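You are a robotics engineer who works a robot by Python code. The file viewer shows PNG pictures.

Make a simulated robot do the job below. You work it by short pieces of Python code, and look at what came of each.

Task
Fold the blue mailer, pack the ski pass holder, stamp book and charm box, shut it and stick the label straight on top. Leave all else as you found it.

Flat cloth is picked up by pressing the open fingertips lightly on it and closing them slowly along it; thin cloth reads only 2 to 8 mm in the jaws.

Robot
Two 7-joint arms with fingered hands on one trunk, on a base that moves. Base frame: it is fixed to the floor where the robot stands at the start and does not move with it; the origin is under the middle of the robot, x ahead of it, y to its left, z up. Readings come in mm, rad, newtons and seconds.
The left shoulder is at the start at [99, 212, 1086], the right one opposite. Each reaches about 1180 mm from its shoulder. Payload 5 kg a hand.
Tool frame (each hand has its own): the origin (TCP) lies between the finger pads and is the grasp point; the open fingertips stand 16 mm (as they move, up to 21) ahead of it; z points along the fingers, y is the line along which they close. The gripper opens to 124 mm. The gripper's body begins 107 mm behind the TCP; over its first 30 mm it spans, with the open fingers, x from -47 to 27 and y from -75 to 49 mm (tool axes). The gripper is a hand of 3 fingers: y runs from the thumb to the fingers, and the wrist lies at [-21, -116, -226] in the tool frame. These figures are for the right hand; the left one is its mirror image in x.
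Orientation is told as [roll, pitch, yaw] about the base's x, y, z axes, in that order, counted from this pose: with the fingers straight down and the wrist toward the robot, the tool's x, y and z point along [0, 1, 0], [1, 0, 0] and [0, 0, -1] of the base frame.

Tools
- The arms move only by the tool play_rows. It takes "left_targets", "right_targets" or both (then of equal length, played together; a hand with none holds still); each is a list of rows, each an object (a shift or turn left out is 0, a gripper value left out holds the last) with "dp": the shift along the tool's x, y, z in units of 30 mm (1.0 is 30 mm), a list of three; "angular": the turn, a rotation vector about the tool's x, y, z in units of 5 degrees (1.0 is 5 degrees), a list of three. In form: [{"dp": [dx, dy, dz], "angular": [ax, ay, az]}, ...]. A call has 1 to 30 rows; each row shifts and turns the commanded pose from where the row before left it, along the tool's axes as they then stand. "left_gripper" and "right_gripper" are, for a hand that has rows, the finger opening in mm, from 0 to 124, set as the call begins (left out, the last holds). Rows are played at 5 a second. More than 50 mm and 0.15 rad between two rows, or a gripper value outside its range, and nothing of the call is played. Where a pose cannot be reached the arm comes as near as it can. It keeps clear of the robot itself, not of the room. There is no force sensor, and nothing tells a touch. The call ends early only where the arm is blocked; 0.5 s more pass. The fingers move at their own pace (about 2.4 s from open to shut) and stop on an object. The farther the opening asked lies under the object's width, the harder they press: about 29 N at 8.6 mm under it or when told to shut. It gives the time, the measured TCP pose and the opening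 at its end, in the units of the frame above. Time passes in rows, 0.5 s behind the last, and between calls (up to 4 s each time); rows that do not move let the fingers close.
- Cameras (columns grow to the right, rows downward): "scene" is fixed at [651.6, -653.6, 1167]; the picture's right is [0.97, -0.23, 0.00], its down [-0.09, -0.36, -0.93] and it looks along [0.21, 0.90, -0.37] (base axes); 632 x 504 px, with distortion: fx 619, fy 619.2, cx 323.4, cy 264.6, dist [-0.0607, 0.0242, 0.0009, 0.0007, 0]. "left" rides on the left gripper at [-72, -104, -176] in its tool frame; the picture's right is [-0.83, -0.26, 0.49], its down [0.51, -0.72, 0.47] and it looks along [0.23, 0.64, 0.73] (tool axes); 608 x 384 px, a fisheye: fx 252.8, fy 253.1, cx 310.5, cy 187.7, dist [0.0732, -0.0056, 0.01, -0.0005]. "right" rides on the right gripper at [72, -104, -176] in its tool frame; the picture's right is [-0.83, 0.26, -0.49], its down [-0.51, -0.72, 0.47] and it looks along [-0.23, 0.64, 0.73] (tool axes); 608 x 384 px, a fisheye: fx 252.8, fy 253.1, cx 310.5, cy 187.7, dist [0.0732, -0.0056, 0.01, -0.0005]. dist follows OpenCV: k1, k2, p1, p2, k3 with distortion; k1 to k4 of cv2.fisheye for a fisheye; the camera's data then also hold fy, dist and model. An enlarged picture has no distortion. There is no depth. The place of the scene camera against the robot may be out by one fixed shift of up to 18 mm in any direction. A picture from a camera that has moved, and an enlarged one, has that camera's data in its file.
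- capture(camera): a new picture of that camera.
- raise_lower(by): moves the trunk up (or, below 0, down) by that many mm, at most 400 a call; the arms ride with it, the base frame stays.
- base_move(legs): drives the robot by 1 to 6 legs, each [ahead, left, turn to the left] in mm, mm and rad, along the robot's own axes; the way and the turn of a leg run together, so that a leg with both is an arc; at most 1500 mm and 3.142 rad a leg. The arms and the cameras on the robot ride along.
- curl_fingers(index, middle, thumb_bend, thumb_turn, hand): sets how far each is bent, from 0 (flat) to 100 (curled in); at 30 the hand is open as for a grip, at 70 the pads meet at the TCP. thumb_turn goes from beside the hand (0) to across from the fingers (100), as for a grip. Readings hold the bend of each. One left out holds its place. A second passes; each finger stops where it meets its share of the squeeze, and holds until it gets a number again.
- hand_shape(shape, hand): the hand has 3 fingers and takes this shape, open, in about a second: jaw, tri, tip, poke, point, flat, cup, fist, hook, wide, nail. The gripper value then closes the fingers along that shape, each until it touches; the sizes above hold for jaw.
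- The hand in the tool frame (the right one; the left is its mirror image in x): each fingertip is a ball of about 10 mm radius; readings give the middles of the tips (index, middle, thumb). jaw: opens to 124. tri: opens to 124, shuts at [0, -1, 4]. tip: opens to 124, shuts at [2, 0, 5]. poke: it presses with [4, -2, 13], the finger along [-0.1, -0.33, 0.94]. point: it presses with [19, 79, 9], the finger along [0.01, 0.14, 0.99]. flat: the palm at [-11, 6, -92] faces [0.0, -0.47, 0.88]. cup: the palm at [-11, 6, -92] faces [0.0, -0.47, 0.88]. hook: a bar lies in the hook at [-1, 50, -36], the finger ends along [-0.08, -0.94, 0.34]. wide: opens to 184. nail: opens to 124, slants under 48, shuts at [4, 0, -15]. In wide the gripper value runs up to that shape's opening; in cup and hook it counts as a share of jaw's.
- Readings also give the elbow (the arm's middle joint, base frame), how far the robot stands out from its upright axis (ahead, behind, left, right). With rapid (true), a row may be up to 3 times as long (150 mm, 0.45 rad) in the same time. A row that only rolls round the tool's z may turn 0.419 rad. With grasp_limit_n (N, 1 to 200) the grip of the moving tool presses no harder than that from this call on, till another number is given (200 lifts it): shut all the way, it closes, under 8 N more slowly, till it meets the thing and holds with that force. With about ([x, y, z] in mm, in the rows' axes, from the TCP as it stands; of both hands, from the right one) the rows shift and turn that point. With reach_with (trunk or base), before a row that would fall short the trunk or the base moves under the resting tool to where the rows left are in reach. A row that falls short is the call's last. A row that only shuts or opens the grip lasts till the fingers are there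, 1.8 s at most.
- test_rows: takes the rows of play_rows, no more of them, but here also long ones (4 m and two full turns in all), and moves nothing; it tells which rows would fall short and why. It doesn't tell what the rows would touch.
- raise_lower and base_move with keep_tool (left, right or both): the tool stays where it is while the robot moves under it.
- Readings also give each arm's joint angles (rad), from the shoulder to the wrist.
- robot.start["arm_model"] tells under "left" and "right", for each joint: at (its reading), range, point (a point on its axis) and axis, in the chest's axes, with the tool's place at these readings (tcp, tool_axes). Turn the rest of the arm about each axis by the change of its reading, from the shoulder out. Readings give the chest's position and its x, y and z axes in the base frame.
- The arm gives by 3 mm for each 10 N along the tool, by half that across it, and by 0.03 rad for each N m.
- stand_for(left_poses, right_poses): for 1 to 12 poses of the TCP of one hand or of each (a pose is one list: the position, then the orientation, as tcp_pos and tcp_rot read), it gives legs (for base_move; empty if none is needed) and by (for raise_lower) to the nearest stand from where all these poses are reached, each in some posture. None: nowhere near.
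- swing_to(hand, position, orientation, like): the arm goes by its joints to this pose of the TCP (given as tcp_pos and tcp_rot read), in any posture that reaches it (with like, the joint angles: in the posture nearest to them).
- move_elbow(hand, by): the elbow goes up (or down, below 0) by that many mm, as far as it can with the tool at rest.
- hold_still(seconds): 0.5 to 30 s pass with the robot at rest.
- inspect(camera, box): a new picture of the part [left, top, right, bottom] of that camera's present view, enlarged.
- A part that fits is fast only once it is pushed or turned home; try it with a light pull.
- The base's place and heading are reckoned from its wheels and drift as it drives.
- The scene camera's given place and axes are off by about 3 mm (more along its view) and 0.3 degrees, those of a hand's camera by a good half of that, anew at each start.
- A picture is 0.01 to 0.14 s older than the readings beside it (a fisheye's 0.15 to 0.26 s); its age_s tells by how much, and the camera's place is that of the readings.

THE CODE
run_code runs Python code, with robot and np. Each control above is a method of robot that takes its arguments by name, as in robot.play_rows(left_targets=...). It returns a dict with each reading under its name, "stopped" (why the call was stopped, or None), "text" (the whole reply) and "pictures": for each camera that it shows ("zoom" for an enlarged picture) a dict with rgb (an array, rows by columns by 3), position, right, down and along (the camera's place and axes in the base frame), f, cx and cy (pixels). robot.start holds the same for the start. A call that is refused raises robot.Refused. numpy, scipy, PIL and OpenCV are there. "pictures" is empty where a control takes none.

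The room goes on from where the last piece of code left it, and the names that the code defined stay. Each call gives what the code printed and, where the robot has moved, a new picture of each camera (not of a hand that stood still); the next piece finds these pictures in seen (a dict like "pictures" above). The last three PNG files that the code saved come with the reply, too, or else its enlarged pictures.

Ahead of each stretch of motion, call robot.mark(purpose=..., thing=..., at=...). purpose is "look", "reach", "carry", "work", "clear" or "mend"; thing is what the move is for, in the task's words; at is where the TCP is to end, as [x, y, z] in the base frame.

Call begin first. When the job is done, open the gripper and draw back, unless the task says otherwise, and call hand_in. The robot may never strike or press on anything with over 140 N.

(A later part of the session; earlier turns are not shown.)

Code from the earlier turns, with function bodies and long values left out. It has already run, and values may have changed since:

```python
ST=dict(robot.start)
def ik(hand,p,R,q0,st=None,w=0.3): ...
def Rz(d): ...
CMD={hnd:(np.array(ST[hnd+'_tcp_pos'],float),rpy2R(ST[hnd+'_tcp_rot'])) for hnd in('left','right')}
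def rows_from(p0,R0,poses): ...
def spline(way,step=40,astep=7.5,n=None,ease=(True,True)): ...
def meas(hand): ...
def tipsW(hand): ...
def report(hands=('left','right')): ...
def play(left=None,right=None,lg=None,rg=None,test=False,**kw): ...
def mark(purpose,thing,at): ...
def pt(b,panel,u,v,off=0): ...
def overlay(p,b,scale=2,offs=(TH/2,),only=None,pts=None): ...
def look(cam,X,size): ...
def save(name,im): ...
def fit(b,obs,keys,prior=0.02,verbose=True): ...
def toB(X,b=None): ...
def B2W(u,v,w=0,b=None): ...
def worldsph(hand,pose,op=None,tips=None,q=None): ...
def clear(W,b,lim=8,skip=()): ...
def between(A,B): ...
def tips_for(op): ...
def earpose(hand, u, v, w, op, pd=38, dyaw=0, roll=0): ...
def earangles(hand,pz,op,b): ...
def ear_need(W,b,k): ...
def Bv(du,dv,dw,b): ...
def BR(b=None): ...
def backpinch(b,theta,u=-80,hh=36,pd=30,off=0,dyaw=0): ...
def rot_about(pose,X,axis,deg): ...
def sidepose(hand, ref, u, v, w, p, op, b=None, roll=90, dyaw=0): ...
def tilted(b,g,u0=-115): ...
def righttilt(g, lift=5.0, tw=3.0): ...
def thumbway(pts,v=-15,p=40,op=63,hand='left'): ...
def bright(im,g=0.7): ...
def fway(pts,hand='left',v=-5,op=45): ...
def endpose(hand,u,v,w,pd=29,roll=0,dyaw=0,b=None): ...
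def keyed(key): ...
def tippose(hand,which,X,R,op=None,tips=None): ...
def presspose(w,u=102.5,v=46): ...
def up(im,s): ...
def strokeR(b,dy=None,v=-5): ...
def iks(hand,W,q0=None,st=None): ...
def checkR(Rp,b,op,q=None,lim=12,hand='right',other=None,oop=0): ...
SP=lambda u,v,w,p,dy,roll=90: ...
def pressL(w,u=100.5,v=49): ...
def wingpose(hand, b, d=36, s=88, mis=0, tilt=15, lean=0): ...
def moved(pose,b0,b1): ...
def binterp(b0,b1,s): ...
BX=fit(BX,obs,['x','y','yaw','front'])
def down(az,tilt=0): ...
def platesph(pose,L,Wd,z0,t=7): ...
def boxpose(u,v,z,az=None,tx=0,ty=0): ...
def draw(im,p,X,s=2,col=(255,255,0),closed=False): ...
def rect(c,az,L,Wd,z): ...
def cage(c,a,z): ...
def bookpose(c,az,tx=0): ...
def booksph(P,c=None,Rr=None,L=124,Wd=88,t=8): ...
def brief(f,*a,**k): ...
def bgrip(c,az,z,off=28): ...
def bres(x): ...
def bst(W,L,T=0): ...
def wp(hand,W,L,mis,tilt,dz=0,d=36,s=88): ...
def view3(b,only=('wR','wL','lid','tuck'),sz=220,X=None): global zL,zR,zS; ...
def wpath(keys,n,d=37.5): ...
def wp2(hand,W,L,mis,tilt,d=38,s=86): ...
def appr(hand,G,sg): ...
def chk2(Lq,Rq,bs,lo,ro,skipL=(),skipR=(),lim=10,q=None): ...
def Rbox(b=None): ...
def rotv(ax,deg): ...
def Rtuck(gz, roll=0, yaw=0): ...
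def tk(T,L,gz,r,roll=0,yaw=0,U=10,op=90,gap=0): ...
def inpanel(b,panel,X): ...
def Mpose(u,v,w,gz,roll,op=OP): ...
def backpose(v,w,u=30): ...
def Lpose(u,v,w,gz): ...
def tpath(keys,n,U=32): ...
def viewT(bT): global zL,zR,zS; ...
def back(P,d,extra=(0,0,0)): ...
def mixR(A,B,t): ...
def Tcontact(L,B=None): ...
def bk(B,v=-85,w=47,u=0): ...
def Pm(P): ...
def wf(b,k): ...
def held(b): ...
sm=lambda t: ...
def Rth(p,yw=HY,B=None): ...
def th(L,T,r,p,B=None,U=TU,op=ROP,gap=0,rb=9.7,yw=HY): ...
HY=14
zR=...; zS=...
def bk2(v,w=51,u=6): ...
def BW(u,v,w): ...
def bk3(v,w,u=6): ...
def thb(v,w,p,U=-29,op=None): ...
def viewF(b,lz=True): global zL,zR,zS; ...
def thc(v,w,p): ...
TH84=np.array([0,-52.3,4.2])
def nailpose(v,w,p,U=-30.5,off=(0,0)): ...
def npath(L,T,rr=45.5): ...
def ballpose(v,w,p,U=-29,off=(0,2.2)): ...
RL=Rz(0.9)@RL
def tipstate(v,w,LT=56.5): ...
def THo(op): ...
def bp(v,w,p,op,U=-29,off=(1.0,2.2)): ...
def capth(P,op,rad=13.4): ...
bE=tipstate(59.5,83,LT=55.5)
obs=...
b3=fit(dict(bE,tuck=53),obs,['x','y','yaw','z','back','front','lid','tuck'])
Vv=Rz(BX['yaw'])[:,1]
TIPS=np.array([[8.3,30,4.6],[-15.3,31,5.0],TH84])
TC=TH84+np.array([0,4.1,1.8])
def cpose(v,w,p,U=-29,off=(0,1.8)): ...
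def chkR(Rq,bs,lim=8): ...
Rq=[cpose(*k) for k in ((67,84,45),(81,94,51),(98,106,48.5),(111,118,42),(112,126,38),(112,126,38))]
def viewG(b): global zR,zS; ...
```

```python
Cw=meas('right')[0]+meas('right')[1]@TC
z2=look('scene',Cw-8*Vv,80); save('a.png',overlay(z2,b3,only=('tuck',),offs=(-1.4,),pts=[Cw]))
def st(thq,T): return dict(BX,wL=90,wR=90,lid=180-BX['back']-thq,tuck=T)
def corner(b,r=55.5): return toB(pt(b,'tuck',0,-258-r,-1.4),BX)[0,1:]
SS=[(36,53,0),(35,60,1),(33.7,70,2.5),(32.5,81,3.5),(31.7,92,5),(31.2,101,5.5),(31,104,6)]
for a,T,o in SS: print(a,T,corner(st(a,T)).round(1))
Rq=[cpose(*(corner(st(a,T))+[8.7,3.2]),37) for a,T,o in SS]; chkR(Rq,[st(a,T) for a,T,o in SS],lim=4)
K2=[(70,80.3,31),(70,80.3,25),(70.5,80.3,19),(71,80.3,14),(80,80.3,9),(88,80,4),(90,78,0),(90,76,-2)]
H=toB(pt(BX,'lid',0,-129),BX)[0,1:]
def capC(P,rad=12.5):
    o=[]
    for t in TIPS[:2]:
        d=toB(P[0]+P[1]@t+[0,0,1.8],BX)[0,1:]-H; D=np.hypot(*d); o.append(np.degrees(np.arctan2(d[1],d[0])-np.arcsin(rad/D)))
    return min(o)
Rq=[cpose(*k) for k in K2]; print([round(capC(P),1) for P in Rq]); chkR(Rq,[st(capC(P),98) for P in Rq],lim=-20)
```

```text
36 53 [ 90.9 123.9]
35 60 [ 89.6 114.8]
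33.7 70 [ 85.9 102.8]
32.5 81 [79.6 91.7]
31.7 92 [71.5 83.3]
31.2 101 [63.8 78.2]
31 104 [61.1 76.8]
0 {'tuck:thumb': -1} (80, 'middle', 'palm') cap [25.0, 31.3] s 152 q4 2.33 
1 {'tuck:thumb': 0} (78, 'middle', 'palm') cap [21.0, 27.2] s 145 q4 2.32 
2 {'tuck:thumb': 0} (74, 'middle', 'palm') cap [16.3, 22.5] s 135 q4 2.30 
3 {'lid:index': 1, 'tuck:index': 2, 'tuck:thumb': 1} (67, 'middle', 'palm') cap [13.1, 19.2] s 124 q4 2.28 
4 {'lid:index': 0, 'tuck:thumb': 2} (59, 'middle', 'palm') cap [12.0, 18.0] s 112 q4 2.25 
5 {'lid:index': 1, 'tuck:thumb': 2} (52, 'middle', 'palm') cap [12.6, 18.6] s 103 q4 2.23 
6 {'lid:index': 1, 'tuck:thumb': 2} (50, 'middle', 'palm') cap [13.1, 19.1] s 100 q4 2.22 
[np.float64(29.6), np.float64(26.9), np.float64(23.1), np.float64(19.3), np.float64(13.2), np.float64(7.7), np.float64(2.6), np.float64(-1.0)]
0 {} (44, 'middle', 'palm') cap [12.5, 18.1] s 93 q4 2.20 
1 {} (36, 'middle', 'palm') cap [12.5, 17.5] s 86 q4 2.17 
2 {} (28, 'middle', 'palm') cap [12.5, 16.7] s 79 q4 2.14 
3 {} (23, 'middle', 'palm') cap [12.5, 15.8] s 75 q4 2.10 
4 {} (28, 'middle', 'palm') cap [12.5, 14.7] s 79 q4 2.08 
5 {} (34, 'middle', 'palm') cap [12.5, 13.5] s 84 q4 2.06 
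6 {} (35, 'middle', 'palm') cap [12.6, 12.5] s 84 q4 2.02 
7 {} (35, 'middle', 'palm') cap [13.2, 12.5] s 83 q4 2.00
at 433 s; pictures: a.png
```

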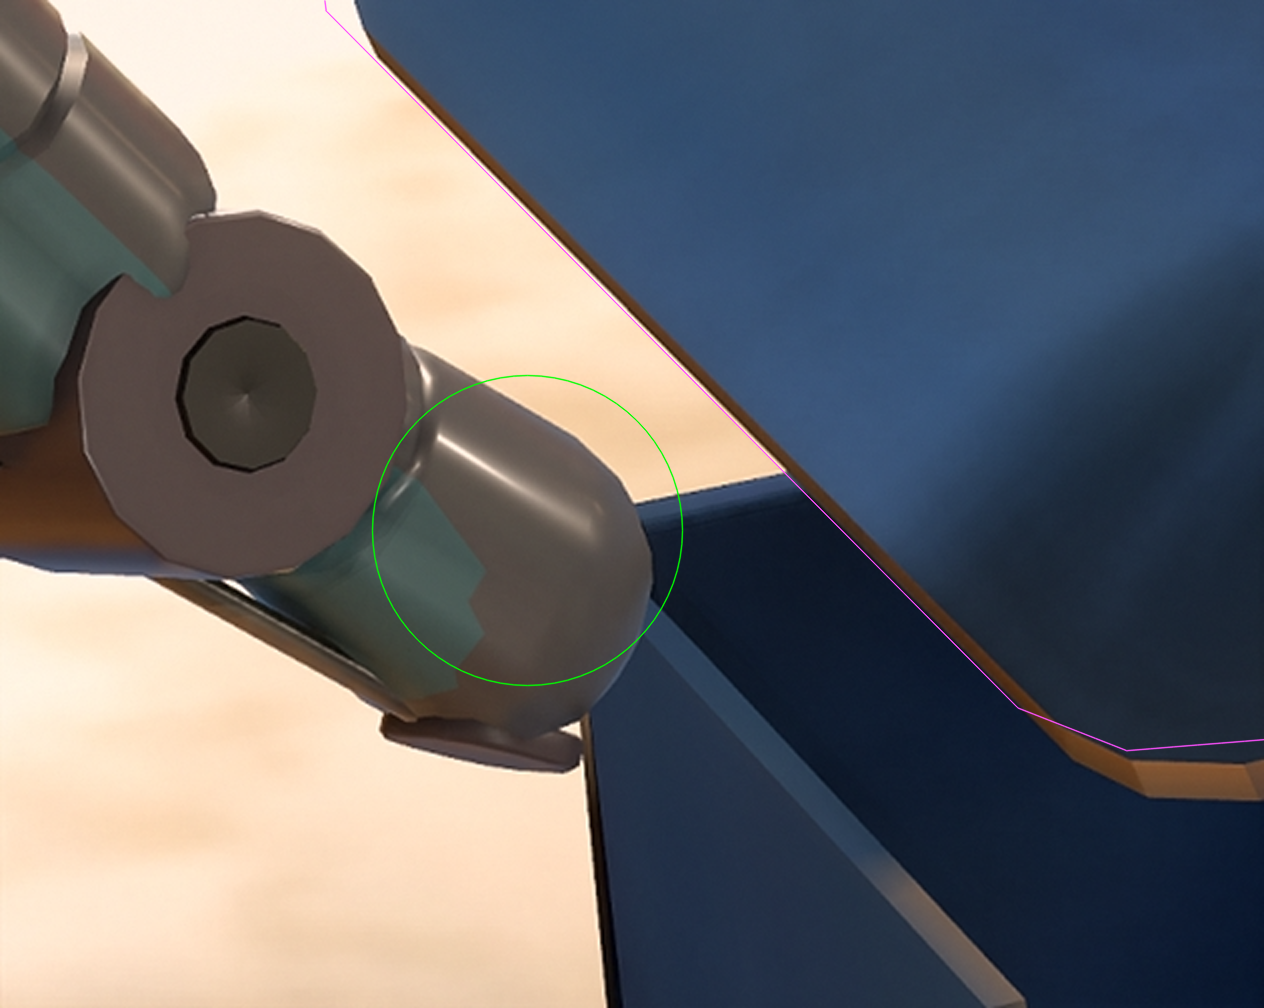

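```python
SS=[(35.6,56,0.1),(34.8,63,0.35),(33.6,72,0.6),(32.5,82,0.8),(31.6,92,.95),(31,100,1),(30.6,104,1)]
Rq=[cpose(104,128.5,37,off=(-1,0.8))]
for a,T,f in SS:
    c=corner(st(a,T)); Rq.append(cpose(c[0]+8.0,c[1]+5.8,37,off=(-1+6.0*f,0.8+1.2*f)))
mark('work','blue mailer (push the tuck flap in behind the front wall)',Rq[-1][0])
r=play(right=Rq+[Rq[-1]]); report(['left','right'])
bE=st(30.6,104); bE['x'],bE['y']=BW(0,-4,0)[:2]; viewG(bE)
z2=look('scene',BW(-30,62,80),80); save('b.png',overlay(z2,bE,only=('tuck','front'),offs=(-1.4,),pts=[meas('right')[0]+meas('right')[1]@TC]))
```

```text
left tcp [810.9  19.2 841.2] err [ 0.7 -1.3 -0.6] roterr [-0.1 -0.   0.1] open 80.7 wide bend [44.0, 44.0, 44.0, 99.0] 
   tips [[-7.7, 49.1, 4.8], [15.5, 48.9, 5.4], [-0.5, -50.2, 4.1]] elbow [469.6, 438.3, 1059.3] q [1.686, 0.576, -1.265, 1.477, 1.482, -1.012, -0.417]
right tcp [707.2 -31.3 903.9] err [0.3 0.  2.3] roterr [ 0.1 -0.5 -0.2] open 71.5 fingers bend [56.0, 56.0, 45.0, 99.0] 
   tips [[7.9, 31.7, 5.1], [-14.9, 31.2, 5.3], [0.1, -55.6, 2.8]] elbow [281.6, -499.1, 883.8] q [1.004, 0.695, -0.787, 2.211, 0.098, -0.881, 0.621]
t 434.8 stopped None chest [59.4, 0.2, 1220.8]
C [[-29.   63.7  81.7]] fingers [[-2.1, 4.2, 128.4], [-24.4, 0.1, 131.3]] left [[-49.3, -79.9, 47.5], [-47.3, -103.0, 46.9], [50.2, -79.4, 48.0]]
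at 435 s; pictures: scene, right, c.png, a.png, b.png
```

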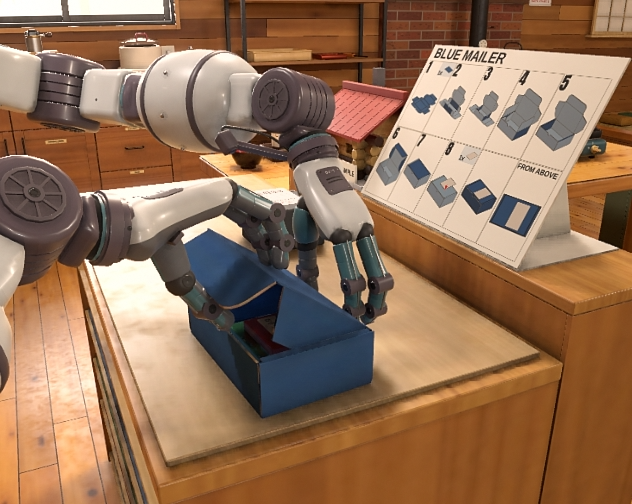

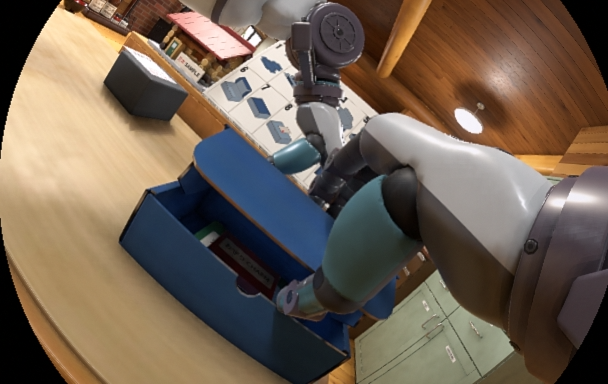

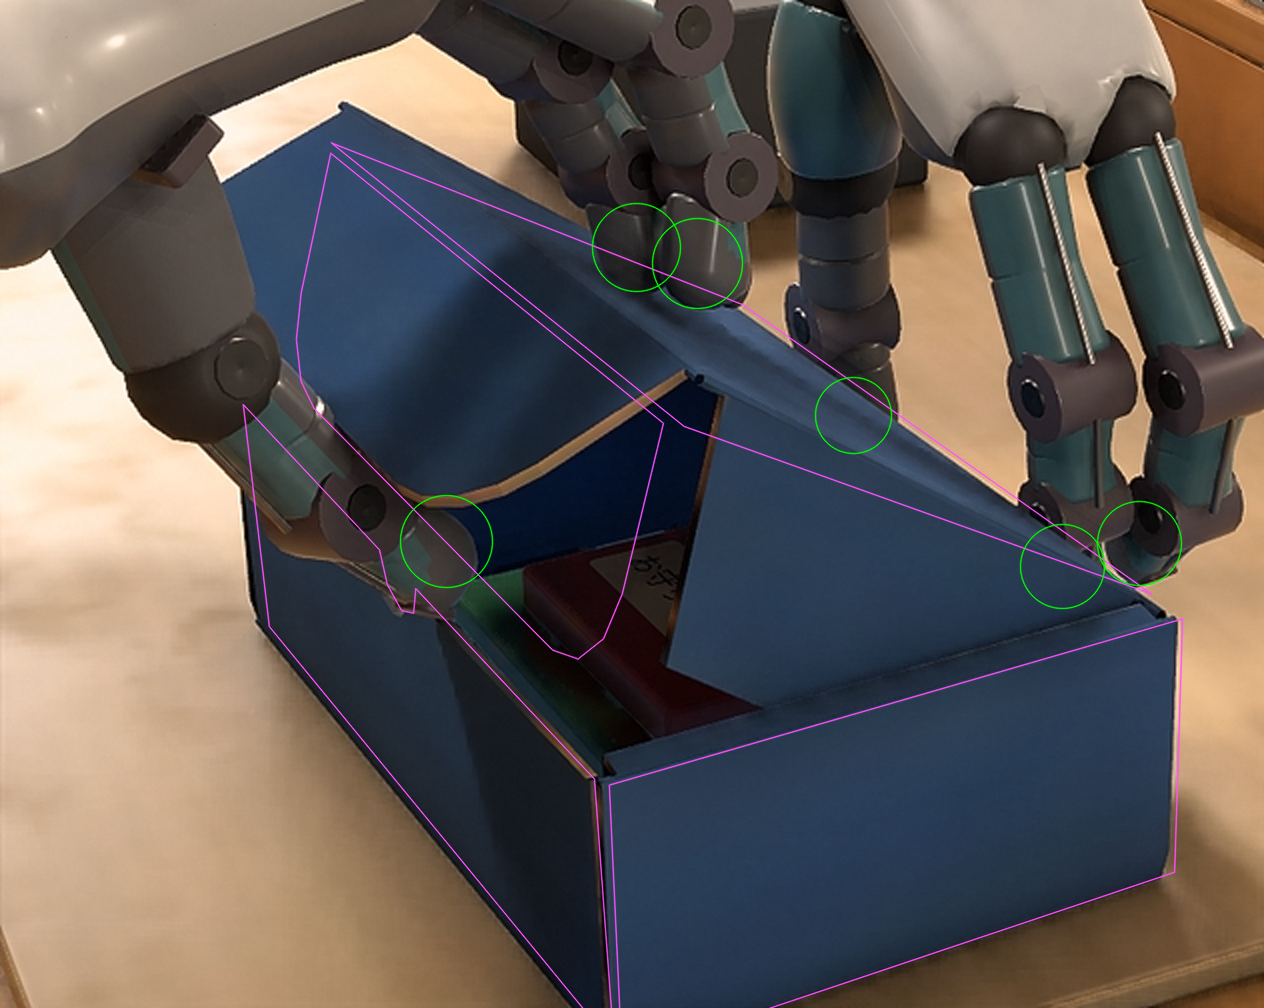

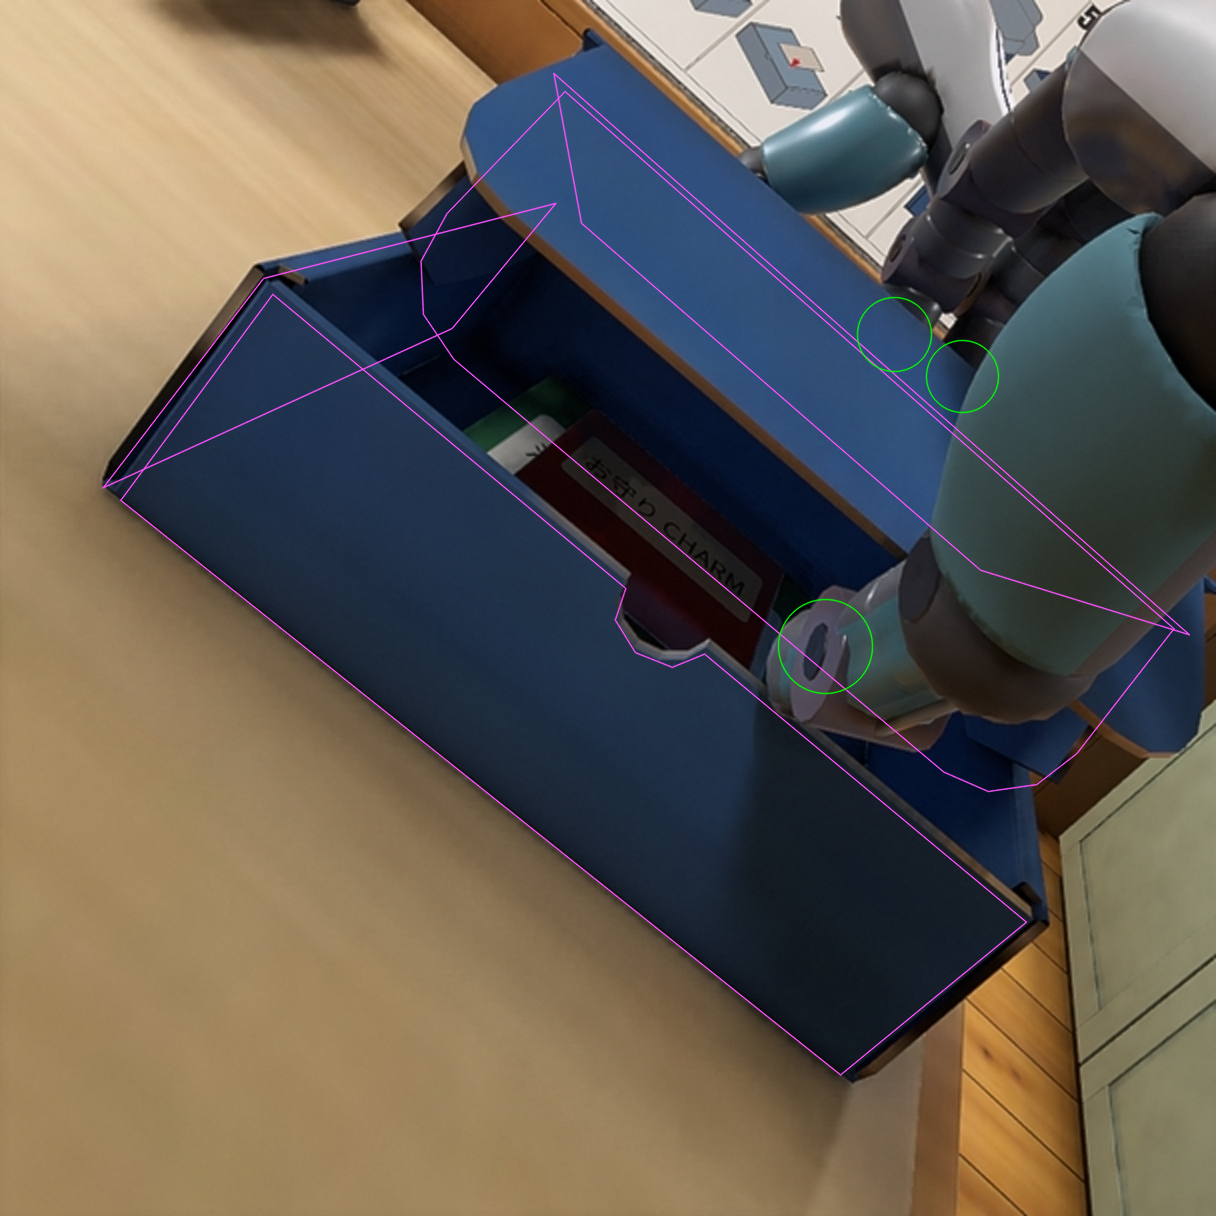

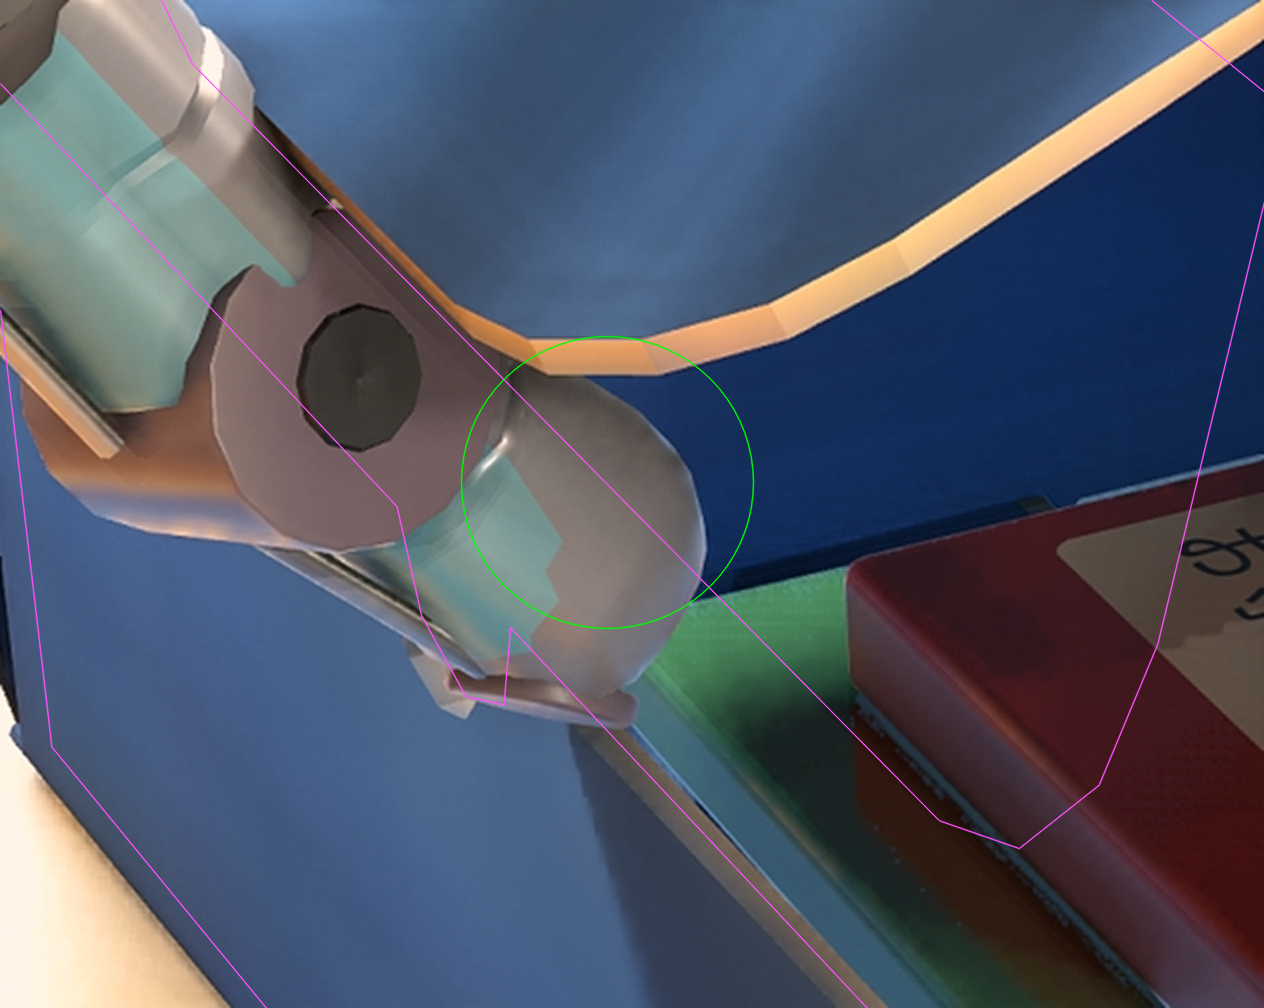

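```python
TCt=TH84+np.array([0,1,3.5])
def tpose(v,w,p,U=-30,off=(0,1.8)):
    R=Rth(p,HY); return (BW(U,v-off[0],w-off[1])-R@TCt,R)
def hh(al,p): return max(10,12.1*np.cos(np.radians(al-(p-13))))
def facepath(S,r0):
    out=[]; rc=r0; prev=None
    for a,T,p in S:
        al=T-a; h_=hh(al,p)
        if prev is not None: rc-=0.5*(h_+prev[1])*np.radians((al-p)-prev[0])
        prev=(al-p,h_); out.append((*toB(pt(st(a,T),'tuck',0,-258-rc,-1.4-h_),BX)[0,1:],p,rc))
    return out
S=[(35.5,54,27),(35.2,62,26.5),(34.3,72,25.5),(32.8,82,24),(30.8,92,22.5),(28,100,21),(24.5,103,19.5),(21,102,18)]
FP=facepath(S,45)
for s_,f in zip(S,FP): print(s_,np.round(f,1),'corner',corner(st(*s_[:2])).round(1),'cap %.1f'%capC(tpose(*f[:3])))
Rout=[cpose(*k) for k in ((70,85,44),(83,94,50),(99,106,47),(111,121,40),(110,140,33),(98,150,28.5))]+[tpose(FP[0][0]+1.5,FP[0][1]+4,27,off=(-1,0.8))]
chkR(Rout,[st(35.7,53)]); print(robot.test_rows(right_targets=rows_from(*CMD['right'],Rout))['text'][:60])
```

```text
(35.5, 54, 27) [ 85.  136.4  27.   45. ] corner [ 91.1 121.6] cap 47.5
(35.2, 62, 26.5) [ 82.9 129.6  26.5  43.2] corner [ 88.6 113.6] cap 46.1
(34.3, 72, 25.5) [ 79.4 120.5  25.5  40.8] corner [ 84.3 102.9] cap 44.1
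(32.8, 82, 24) [ 75.2 111.2  24.   38.4] corner [78.8 91.8] cap 41.8
(30.8, 92, 22.5) [ 71.2 102.9  22.5  36.1] corner [71.8 81.1] cap 39.4
(28, 100, 21) [68.2 94.8 21.  33.9] corner [65.4 71.2] cap 35.9
(24.5, 103, 19.5) [68.  86.9 19.5 32.5] corner [62.8 62.4] cap 30.8
(21, 102, 18) [69.7 79.6 18.  31.8] corner [63.5 54.6] cap 24.6
0 {'lid:index': -1, 'lid:middle': 5, 'tuck:thumb': -13} (58, 'middle', 'palm') cap [10.9, 17.4] s 112 q4 2.24 
1 {'lid:index': 1, 'lid:middle': 7, 'tuck:index': 1, 'tuck:middle': 7, 'tuck:thumb': -5} (79, 'middle', 'palm') cap [11.4, 18.0] s 136 q4 2.27 
2 {'tuck:thumb': 4} (92, 'middle', 'palm') cap [11.5, 18.1] s 152 q4 2.32 
3 {} (94, 'index', 'cam') cap [15.2, 21.5] s 162 q4 2.36 
4 {} (86, 'index', 'cam') cap [28.6, 34.7] s 163 q4 2.35 
5 {} (72, 'middle', 'palm') cap [41.5, 47.3] s 154 q4 2.31 
6 {} (58, 'middle', 'palm') cap [43.3, 49.0] s 139 q4 2.26 
every row is in reach
right fingertips at the last pose, as
at 435 s; pictures: scene
```

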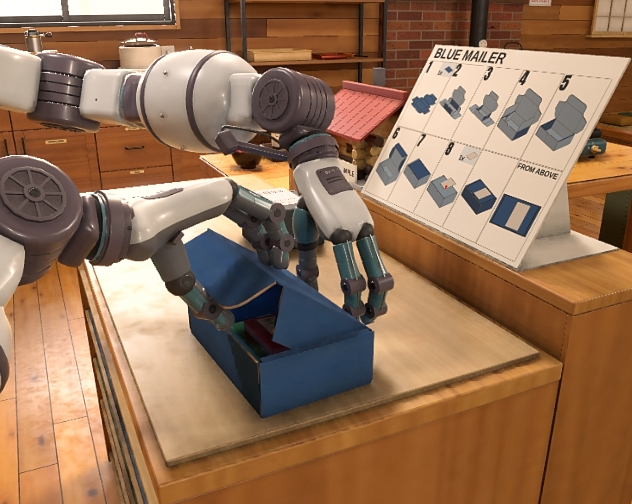

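```python
mark('mend','blue mailer (thumb onto the face of the tuck flap)',Rout[-1][0])
r=play(right=Rout+[Rout[-1]]); report(['left','right'])
def viewG(b):
    global zS,zR
    pts=np.vstack([tipsW('right')[:2],meas('right')[0]+meas('right')[1]@TCt,tipsW('left')])
    print('C',toB(pts[2],BX).round(1),'fingers',toB(pts[:2],BX).round(1).tolist(),'left',toB(pts[3:],BX).round(1).tolist())
    zS=look('scene',B2W(-20,15,72),250); save('c.png',overlay(zS,b,only=('lid','tuck','front','oR'),offs=(-1.4,),pts=pts))
    zR=look('right',B2W(10,60,85),260); save('a.png',overlay(zR,b,only=('lid','tuck','front','oL'),offs=(-1.4,),pts=pts[:3]))
viewG(st(35.7,53))
```

```text
left tcp [810.6  18.8 841.1] err [ 0.4 -1.7 -0.8] roterr [-0.1 -0.   0. ] open 81.1 wide bend [44.0, 44.0, 44.0, 99.0] 
   tips [[-8.9, 48.9, 4.9], [15.5, 48.9, 5.4], [0.6, -51.6, 4.0]] elbow [469.5, 442.9, 1057.3] q [1.688, 0.576, -1.265, 1.478, 1.484, -1.014, -0.419]
right tcp [691.2 -36.7 959.6] err [-0.4 -0.4  1.6] roterr [-0.2 -0.   0.2] open 70.0 fingers bend [56.0, 56.0, 45.0, 99.0] 
   tips [[8.5, 31.1, 4.2], [-14.9, 31.2, 5.3], [-0.6, -52.5, 2.8]] elbow [336.9, -500.6, 930.8] q [1.197, 0.707, -0.792, 2.267, 0.408, -1.157, 0.579]
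t 436.7 stopped None chest [60.2, 0.3, 1218.5]
C [[-30.5  87.9 141.2]] fingers [[-2.0, 20.2, 179.6], [-24.6, 14.5, 181.3]] left [[-49.5, -78.2, 47.3], [-47.6, -102.5, 46.8], [51.4, -80.0, 48.0]]
at 437 s; pictures: scene, right, c.png, a.png
```

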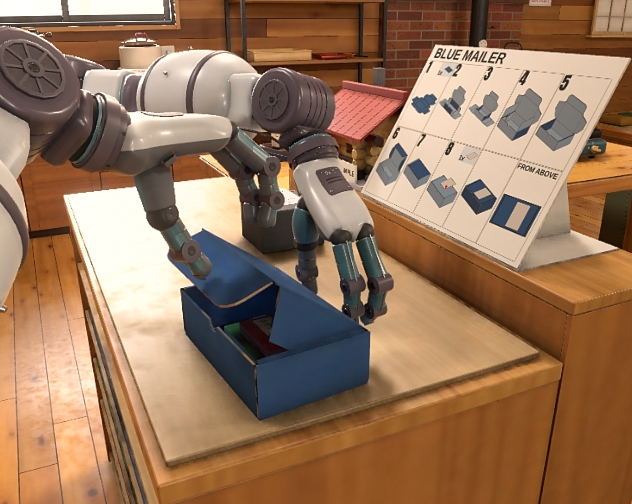

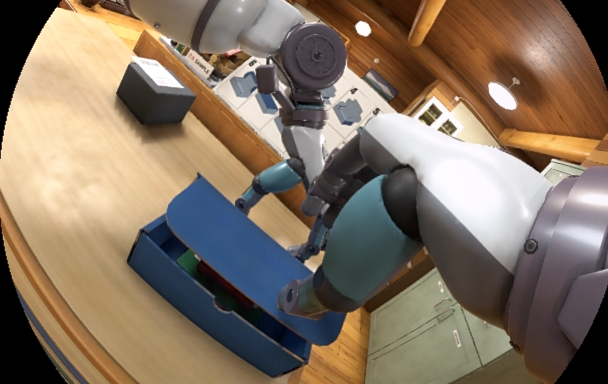

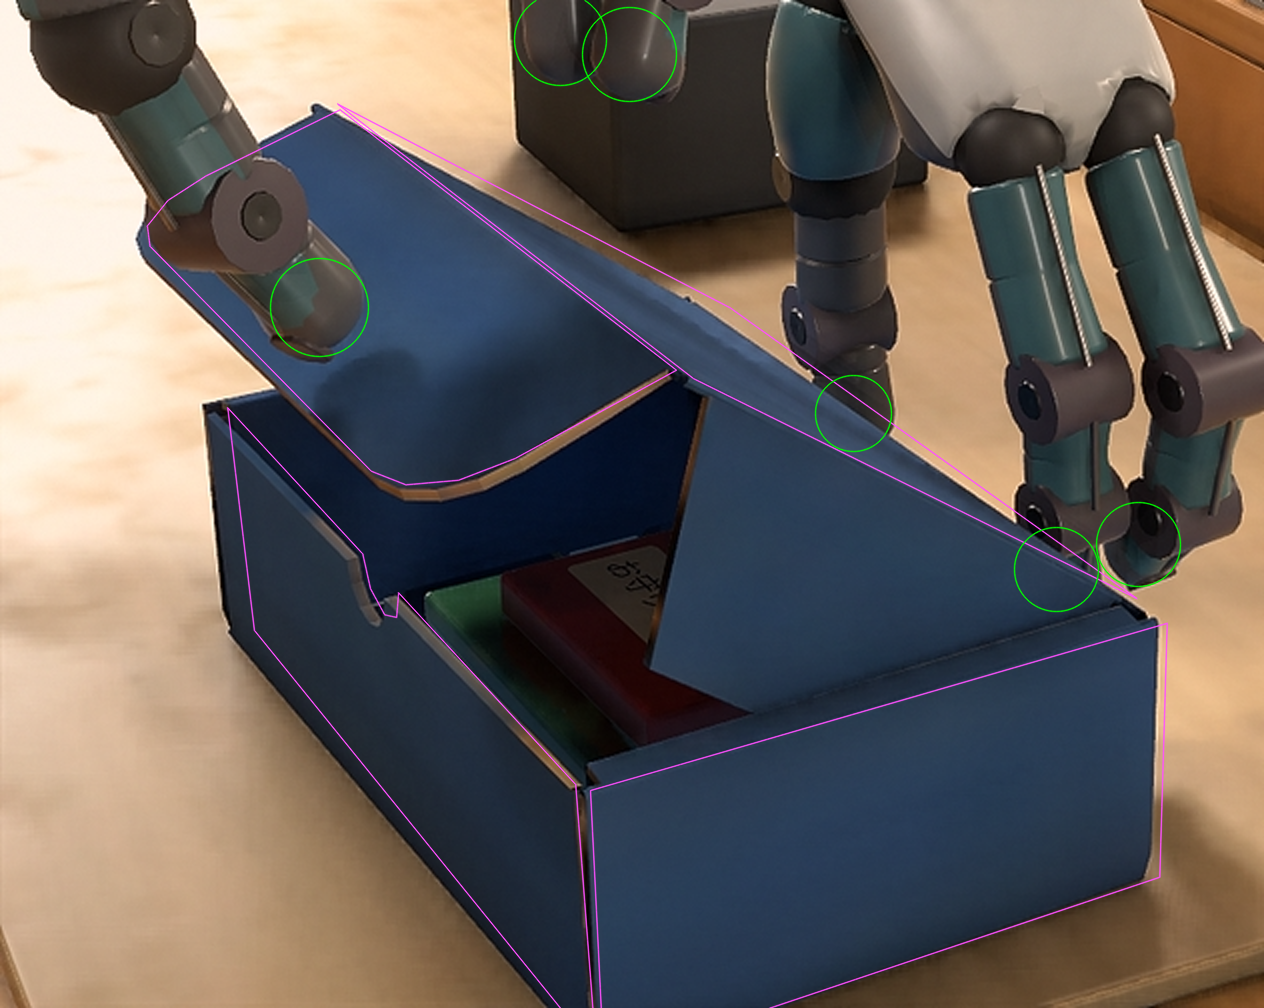

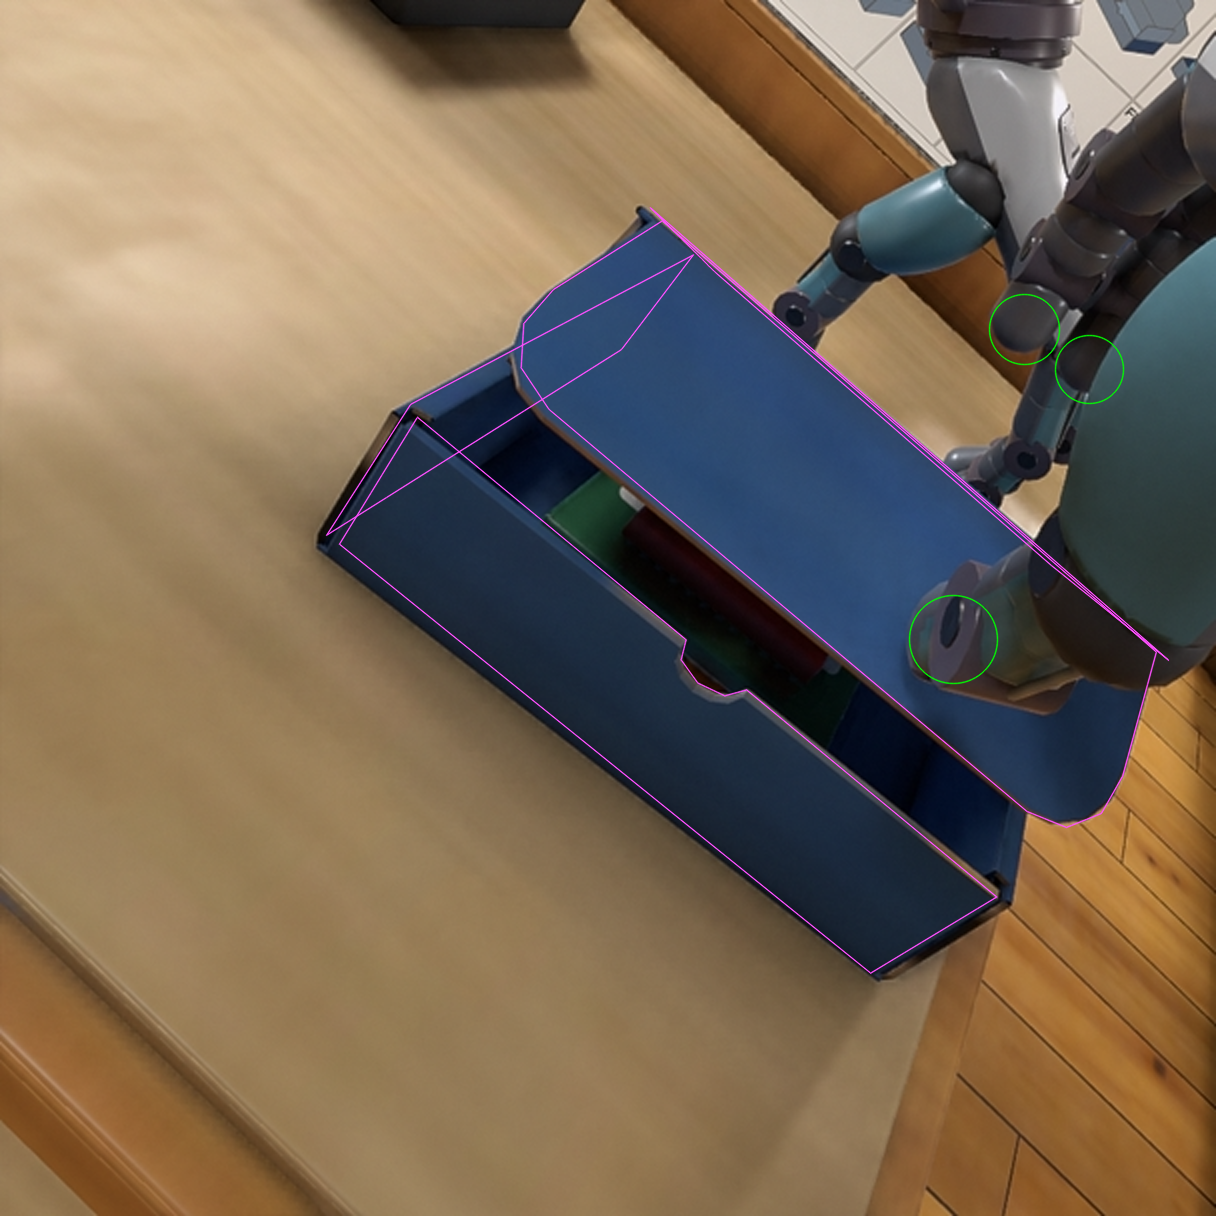

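```python
obs=[(zS,'lid',-97.5,-258,0,(682,376)),(zS,'lid',97.5,-258,-1,(315,105)),(zS,'oR',-171.5,-67.7,-1,(1158,621)),(zS,'oR',-108,-67.7,-1,(1144,877)),(zS,'oR',-171.5,67.7,-1,(590,790)),(zS,'front',-105,129,0,(577,787)),(zS,'tuck',-81.5,-311.5,-1,(400,488)),(zS,'front',105,66,-1,(232,632)),(zS,'oL',171.5,67.7,-1,(203,404)),
(zR,'oL',171.5,67.7,-1,(395,410)),(zR,'front',105,129,0,(411,421)),(zR,'tuck',81.5,-311.5,-1,(519,383)),(zR,'lid',97.5,-258,-1,(640,207)),(zR,'front',105,66,-1,(330,552)),(zR,'front',-105,129,0,(999,897)),(zR,'front',-105,66,-1,(877,978)),(zR,'tuck',-81.5,-311.5,-1,(1068,825))]
b3=fit(st(35.7,53),obs,['x','y','yaw','z','back','front','lid','tuck'])
dy=b3['yaw']-BX['yaw']
BX.update(x=b3['x'],y=b3['y'],yaw=b3['yaw'],back=b3['back'],front=b3['front']); Uv=Rz(BX['yaw'])[:,0]; Vv=Rz(BX['yaw'])[:,1]
Cw=meas('right')[0]+meas('right')[1]@TCt
for nm,X in (('hinge',pt(b3,'lid',0,-129)),('crease',pt(b3,'lid',-30,-258)),('tip',pt(b3,'tuck',-30,-313.5,-1.4)),('walltop',pt(b3,'front',-30,129)),('C',Cw),('left',tipsW('left'))): print(nm,toB(X,BX).round(1).tolist())
print(inpanel(b3,'tuck',Cw).round(1),'theta',180-b3['back']-b3['lid'])
```

```text
{'x': 727.5, 'y': -6.4, 'yaw': 108.2, 'z': 791.1, 'back': 90.0, 'front': 89.0, 'lid': 53.8, 'tuck': 56.0} res [0.7 1.  0.6 1.6 1.1 1.  1.3 0.8 1.1 1.  0.7 1.6 0.6 1.4 0.4 1.6 1.2]
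hinge [[-0.0, -66.0, 63.7]]
crease [[-30.0, 38.1, 139.9]]
tip [[-30.0, 90.8, 122.4]]
walltop [[-30.0, 67.1, 63.7]]
C [[-29.3, 85.0, 141.2]]
left [[-51.3, -80.8, 47.3], [-49.8, -105.2, 46.8], [49.6, -84.4, 48.0]]
[[ -29.3 -301.7  -17.1]] theta 36.1990334467155
at 437 s; pictures: none, as the robot has not moved
```

```python
RL=Rz(1.7)@RL; TLn=np.array([[-8.4,49,4.9],[15.5,49.5,5.2],[0,-50.8,4.0]]); eL=meas('left')[0]-CMD['left'][0]
PBk=bk3(-77.5,48.5,u=-1)
S=[(36.2,56,27),(36,63,26.5),(35.2,72,25.5),(33.8,82,24),(31.6,92,22.5),(28.3,100,21),(24.5,103.5,19.5),(21,103,18)]
FP=facepath(S,44); FO=[(0.8,1.6),(1.3,1.8),(2.3,2),(3.3,2.2),(4,2.3),(4.5,2.3),(4.5,2.3),(4.5,2.3)]
RF=[tpose(*f[:3],off=o) for f,o in zip(FP,FO)]
mark('work','blue mailer (push the tuck flap in behind the front wall)',RF[4][0])
r=play(left=spline([CMD['left'],PBk],n=2),right=RF[:5]+[RF[4]]); report(['left','right'])
print('wanted',np.round(FP[4],1)); bE=st(*S[4][:2]); bE['x'],bE['y']=BW(0,-2,0)[:2]; viewG(bE)
```

```text
left tcp [805.8  18.1 839.9] err [ 0.5 -1.2 -2.8] roterr [-0.1  0.   0.1] open 77.8 wide bend [44.0, 44.0, 46.0, 99.0] 
   tips [[-8.4, 48.6, 5.4], [15.5, 48.9, 5.4], [-0.3, -50.8, 2.9]] elbow [467.3, 447.3, 1054.9] q [1.686, 0.585, -1.269, 1.506, 1.454, -1.004, -0.361]
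right tcp [708.8 -30.  920.6] err [-1.2  0.7  2.4] roterr [ 0.1  0.1 -0.2] open 71.9 fingers bend [56.0, 56.0, 45.0, 99.0] 
   tips [[8.5, 31.1, 4.2], [-14.9, 31.2, 5.3], [-0.5, -54.6, 3.2]] elbow [344.5, -492.6, 923.9] q [1.203, 0.679, -0.822, 2.173, 0.461, -1.136, 0.536]
t 438.1 stopped None chest [60.2, 0.4, 1218.5]
wanted [ 71.3 105.4  22.5  35.5]
C [[-28.8  68.2 105.5]] fingers [[-0.9, -2.5, 138.5], [-23.6, -8.2, 139.6]] left [[-50.3, -78.0, 45.6], [-48.4, -101.8, 45.6], [49.5, -77.2, 47.9]]
at 438 s; pictures: scene, right, left, c.png, a.png
```

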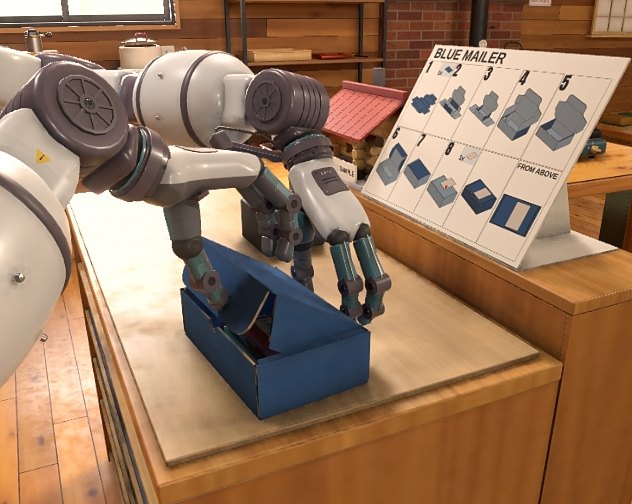

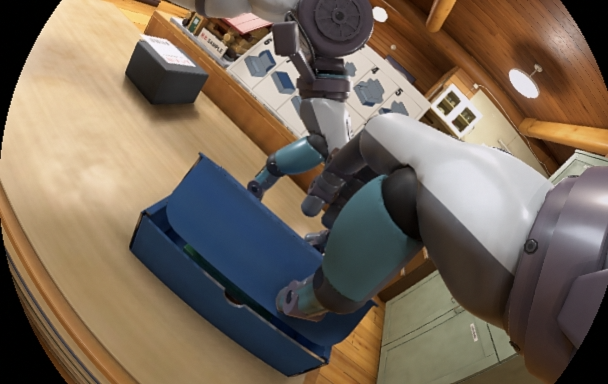

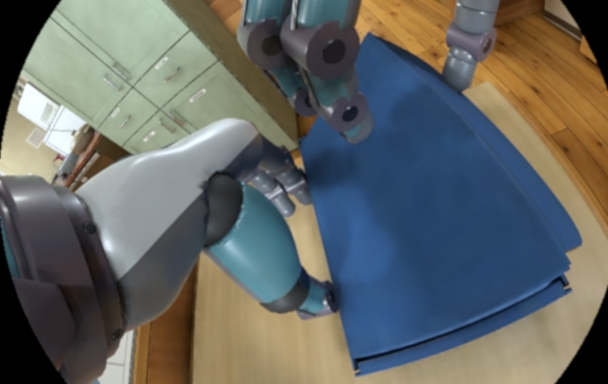

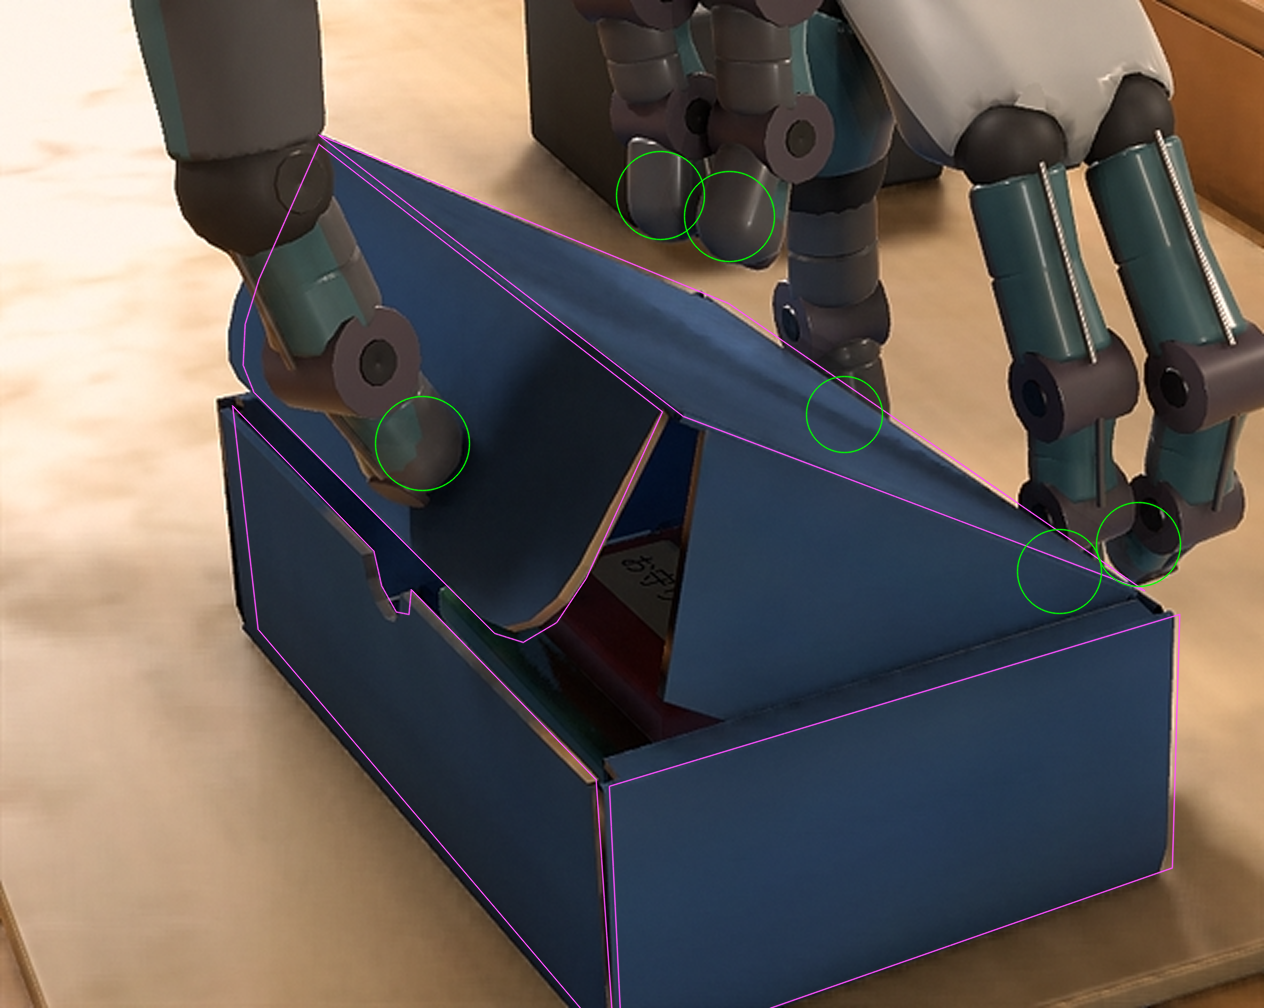

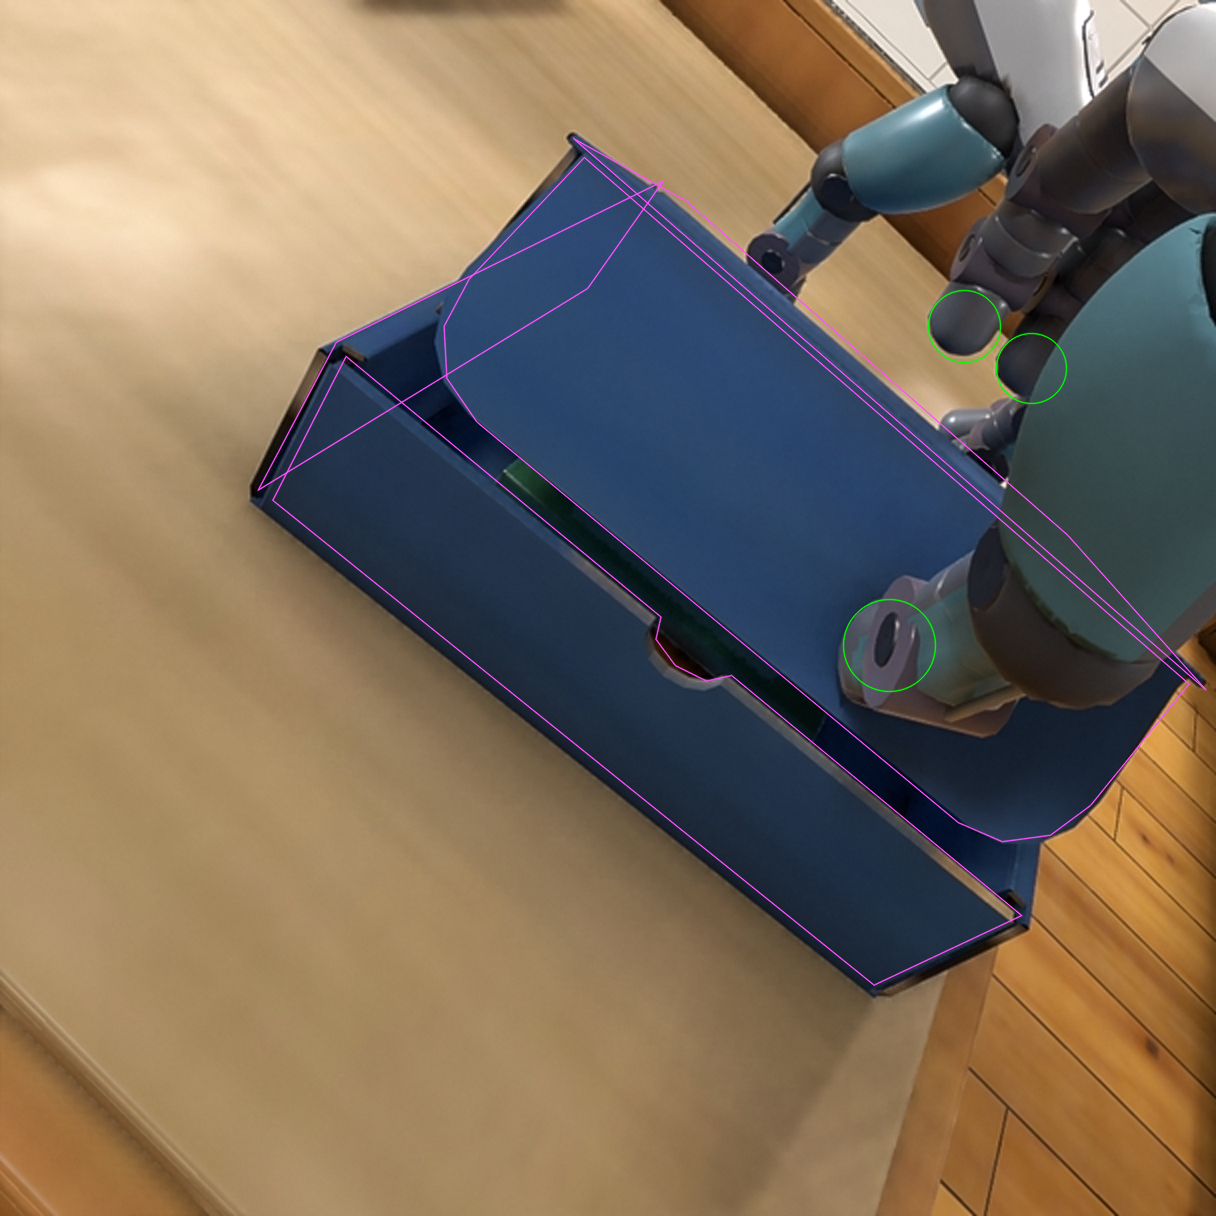

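```python
print([np.round(f,1).tolist() for f in FP[5:]],[corner(st(*s_[:2])).round(1).tolist() for s_ in S[5:]])
Rq=[tpose(*f[:3],off=(o[0]+0.5,o[1])) for f,o in zip(FP[5:],FO[5:])]
chkR(Rq,[st(*s_[:2]) for s_ in S[5:]],lim=6)
mark('work','blue mailer (push the tuck flap in behind the front wall)',Rq[-1][0])
r=play(right=Rq+[Rq[-1]]); report(['left','right'])
bE=st(*S[-1][:2]); bE['x'],bE['y']=BW(0,-1,0)[:2]; viewG(bE)
```

```text
[[68.8, 96.2, 21.0, 33.3], [68.6, 87.5, 19.5, 31.7], [70.0, 80.2, 18.0, 30.9]] [[66.3, 71.9], [63.3, 62.3], [63.5, 54.5]]
0 {'lid:thumb': 5, 'tuck:thumb': -3} (22, 'middle', 'palm') cap [27.5, 32.3] s 82 q4 2.15 
1 {'lid:thumb': 0, 'tuck:thumb': -3} (19, 'middle', 'palm') cap [23.7, 28.1] s 75 q4 2.13 
2 {'lid:thumb': -2, 'tuck:thumb': -4} (18, 'middle', 'palm') cap [19.4, 23.3] s 71 q4 2.12 
left tcp [806.5  18.3 840.9] err [ 1.2 -1.  -1.8] roterr [-0.2  0.   0.2] open 80.9 wide bend [44.0, 44.0, 44.0, 99.0] 
   tips [[-8.0, 49.3, 5.2], [15.5, 48.9, 5.4], [1.6, -51.1, 4.4]] elbow [467.3, 447.3, 1054.9] q [1.684, 0.585, -1.269, 1.504, 1.452, -1.002, -0.36]
right tcp [712.6 -29.5 894.3] err [-1.4 -0.1  4.7] roterr [-0.4  0.5 -0.1] open 73.1 fingers bend [56.0, 56.0, 44.0, 99.0] 
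   tips [[8.5, 31.1, 4.2], [-14.9, 31.2, 5.3], [0.0, -55.9, 3.1]] elbow [351.6, -488.4, 927.1] q [1.223, 0.665, -0.853, 2.117, 0.51, -1.166, 0.522]
t 439.3 stopped None chest [60.2, 0.9, 1219.7]
C [[-29.7  66.6  83.1]] fingers [[-1.5, -6.7, 109.7], [-24.2, -12.5, 110.4]] left [[-51.0, -79.3, 46.9], [-48.4, -102.7, 46.6], [49.9, -79.7, 47.3]]
at 439 s; pictures: scene, right, left, c.png, a.png
```

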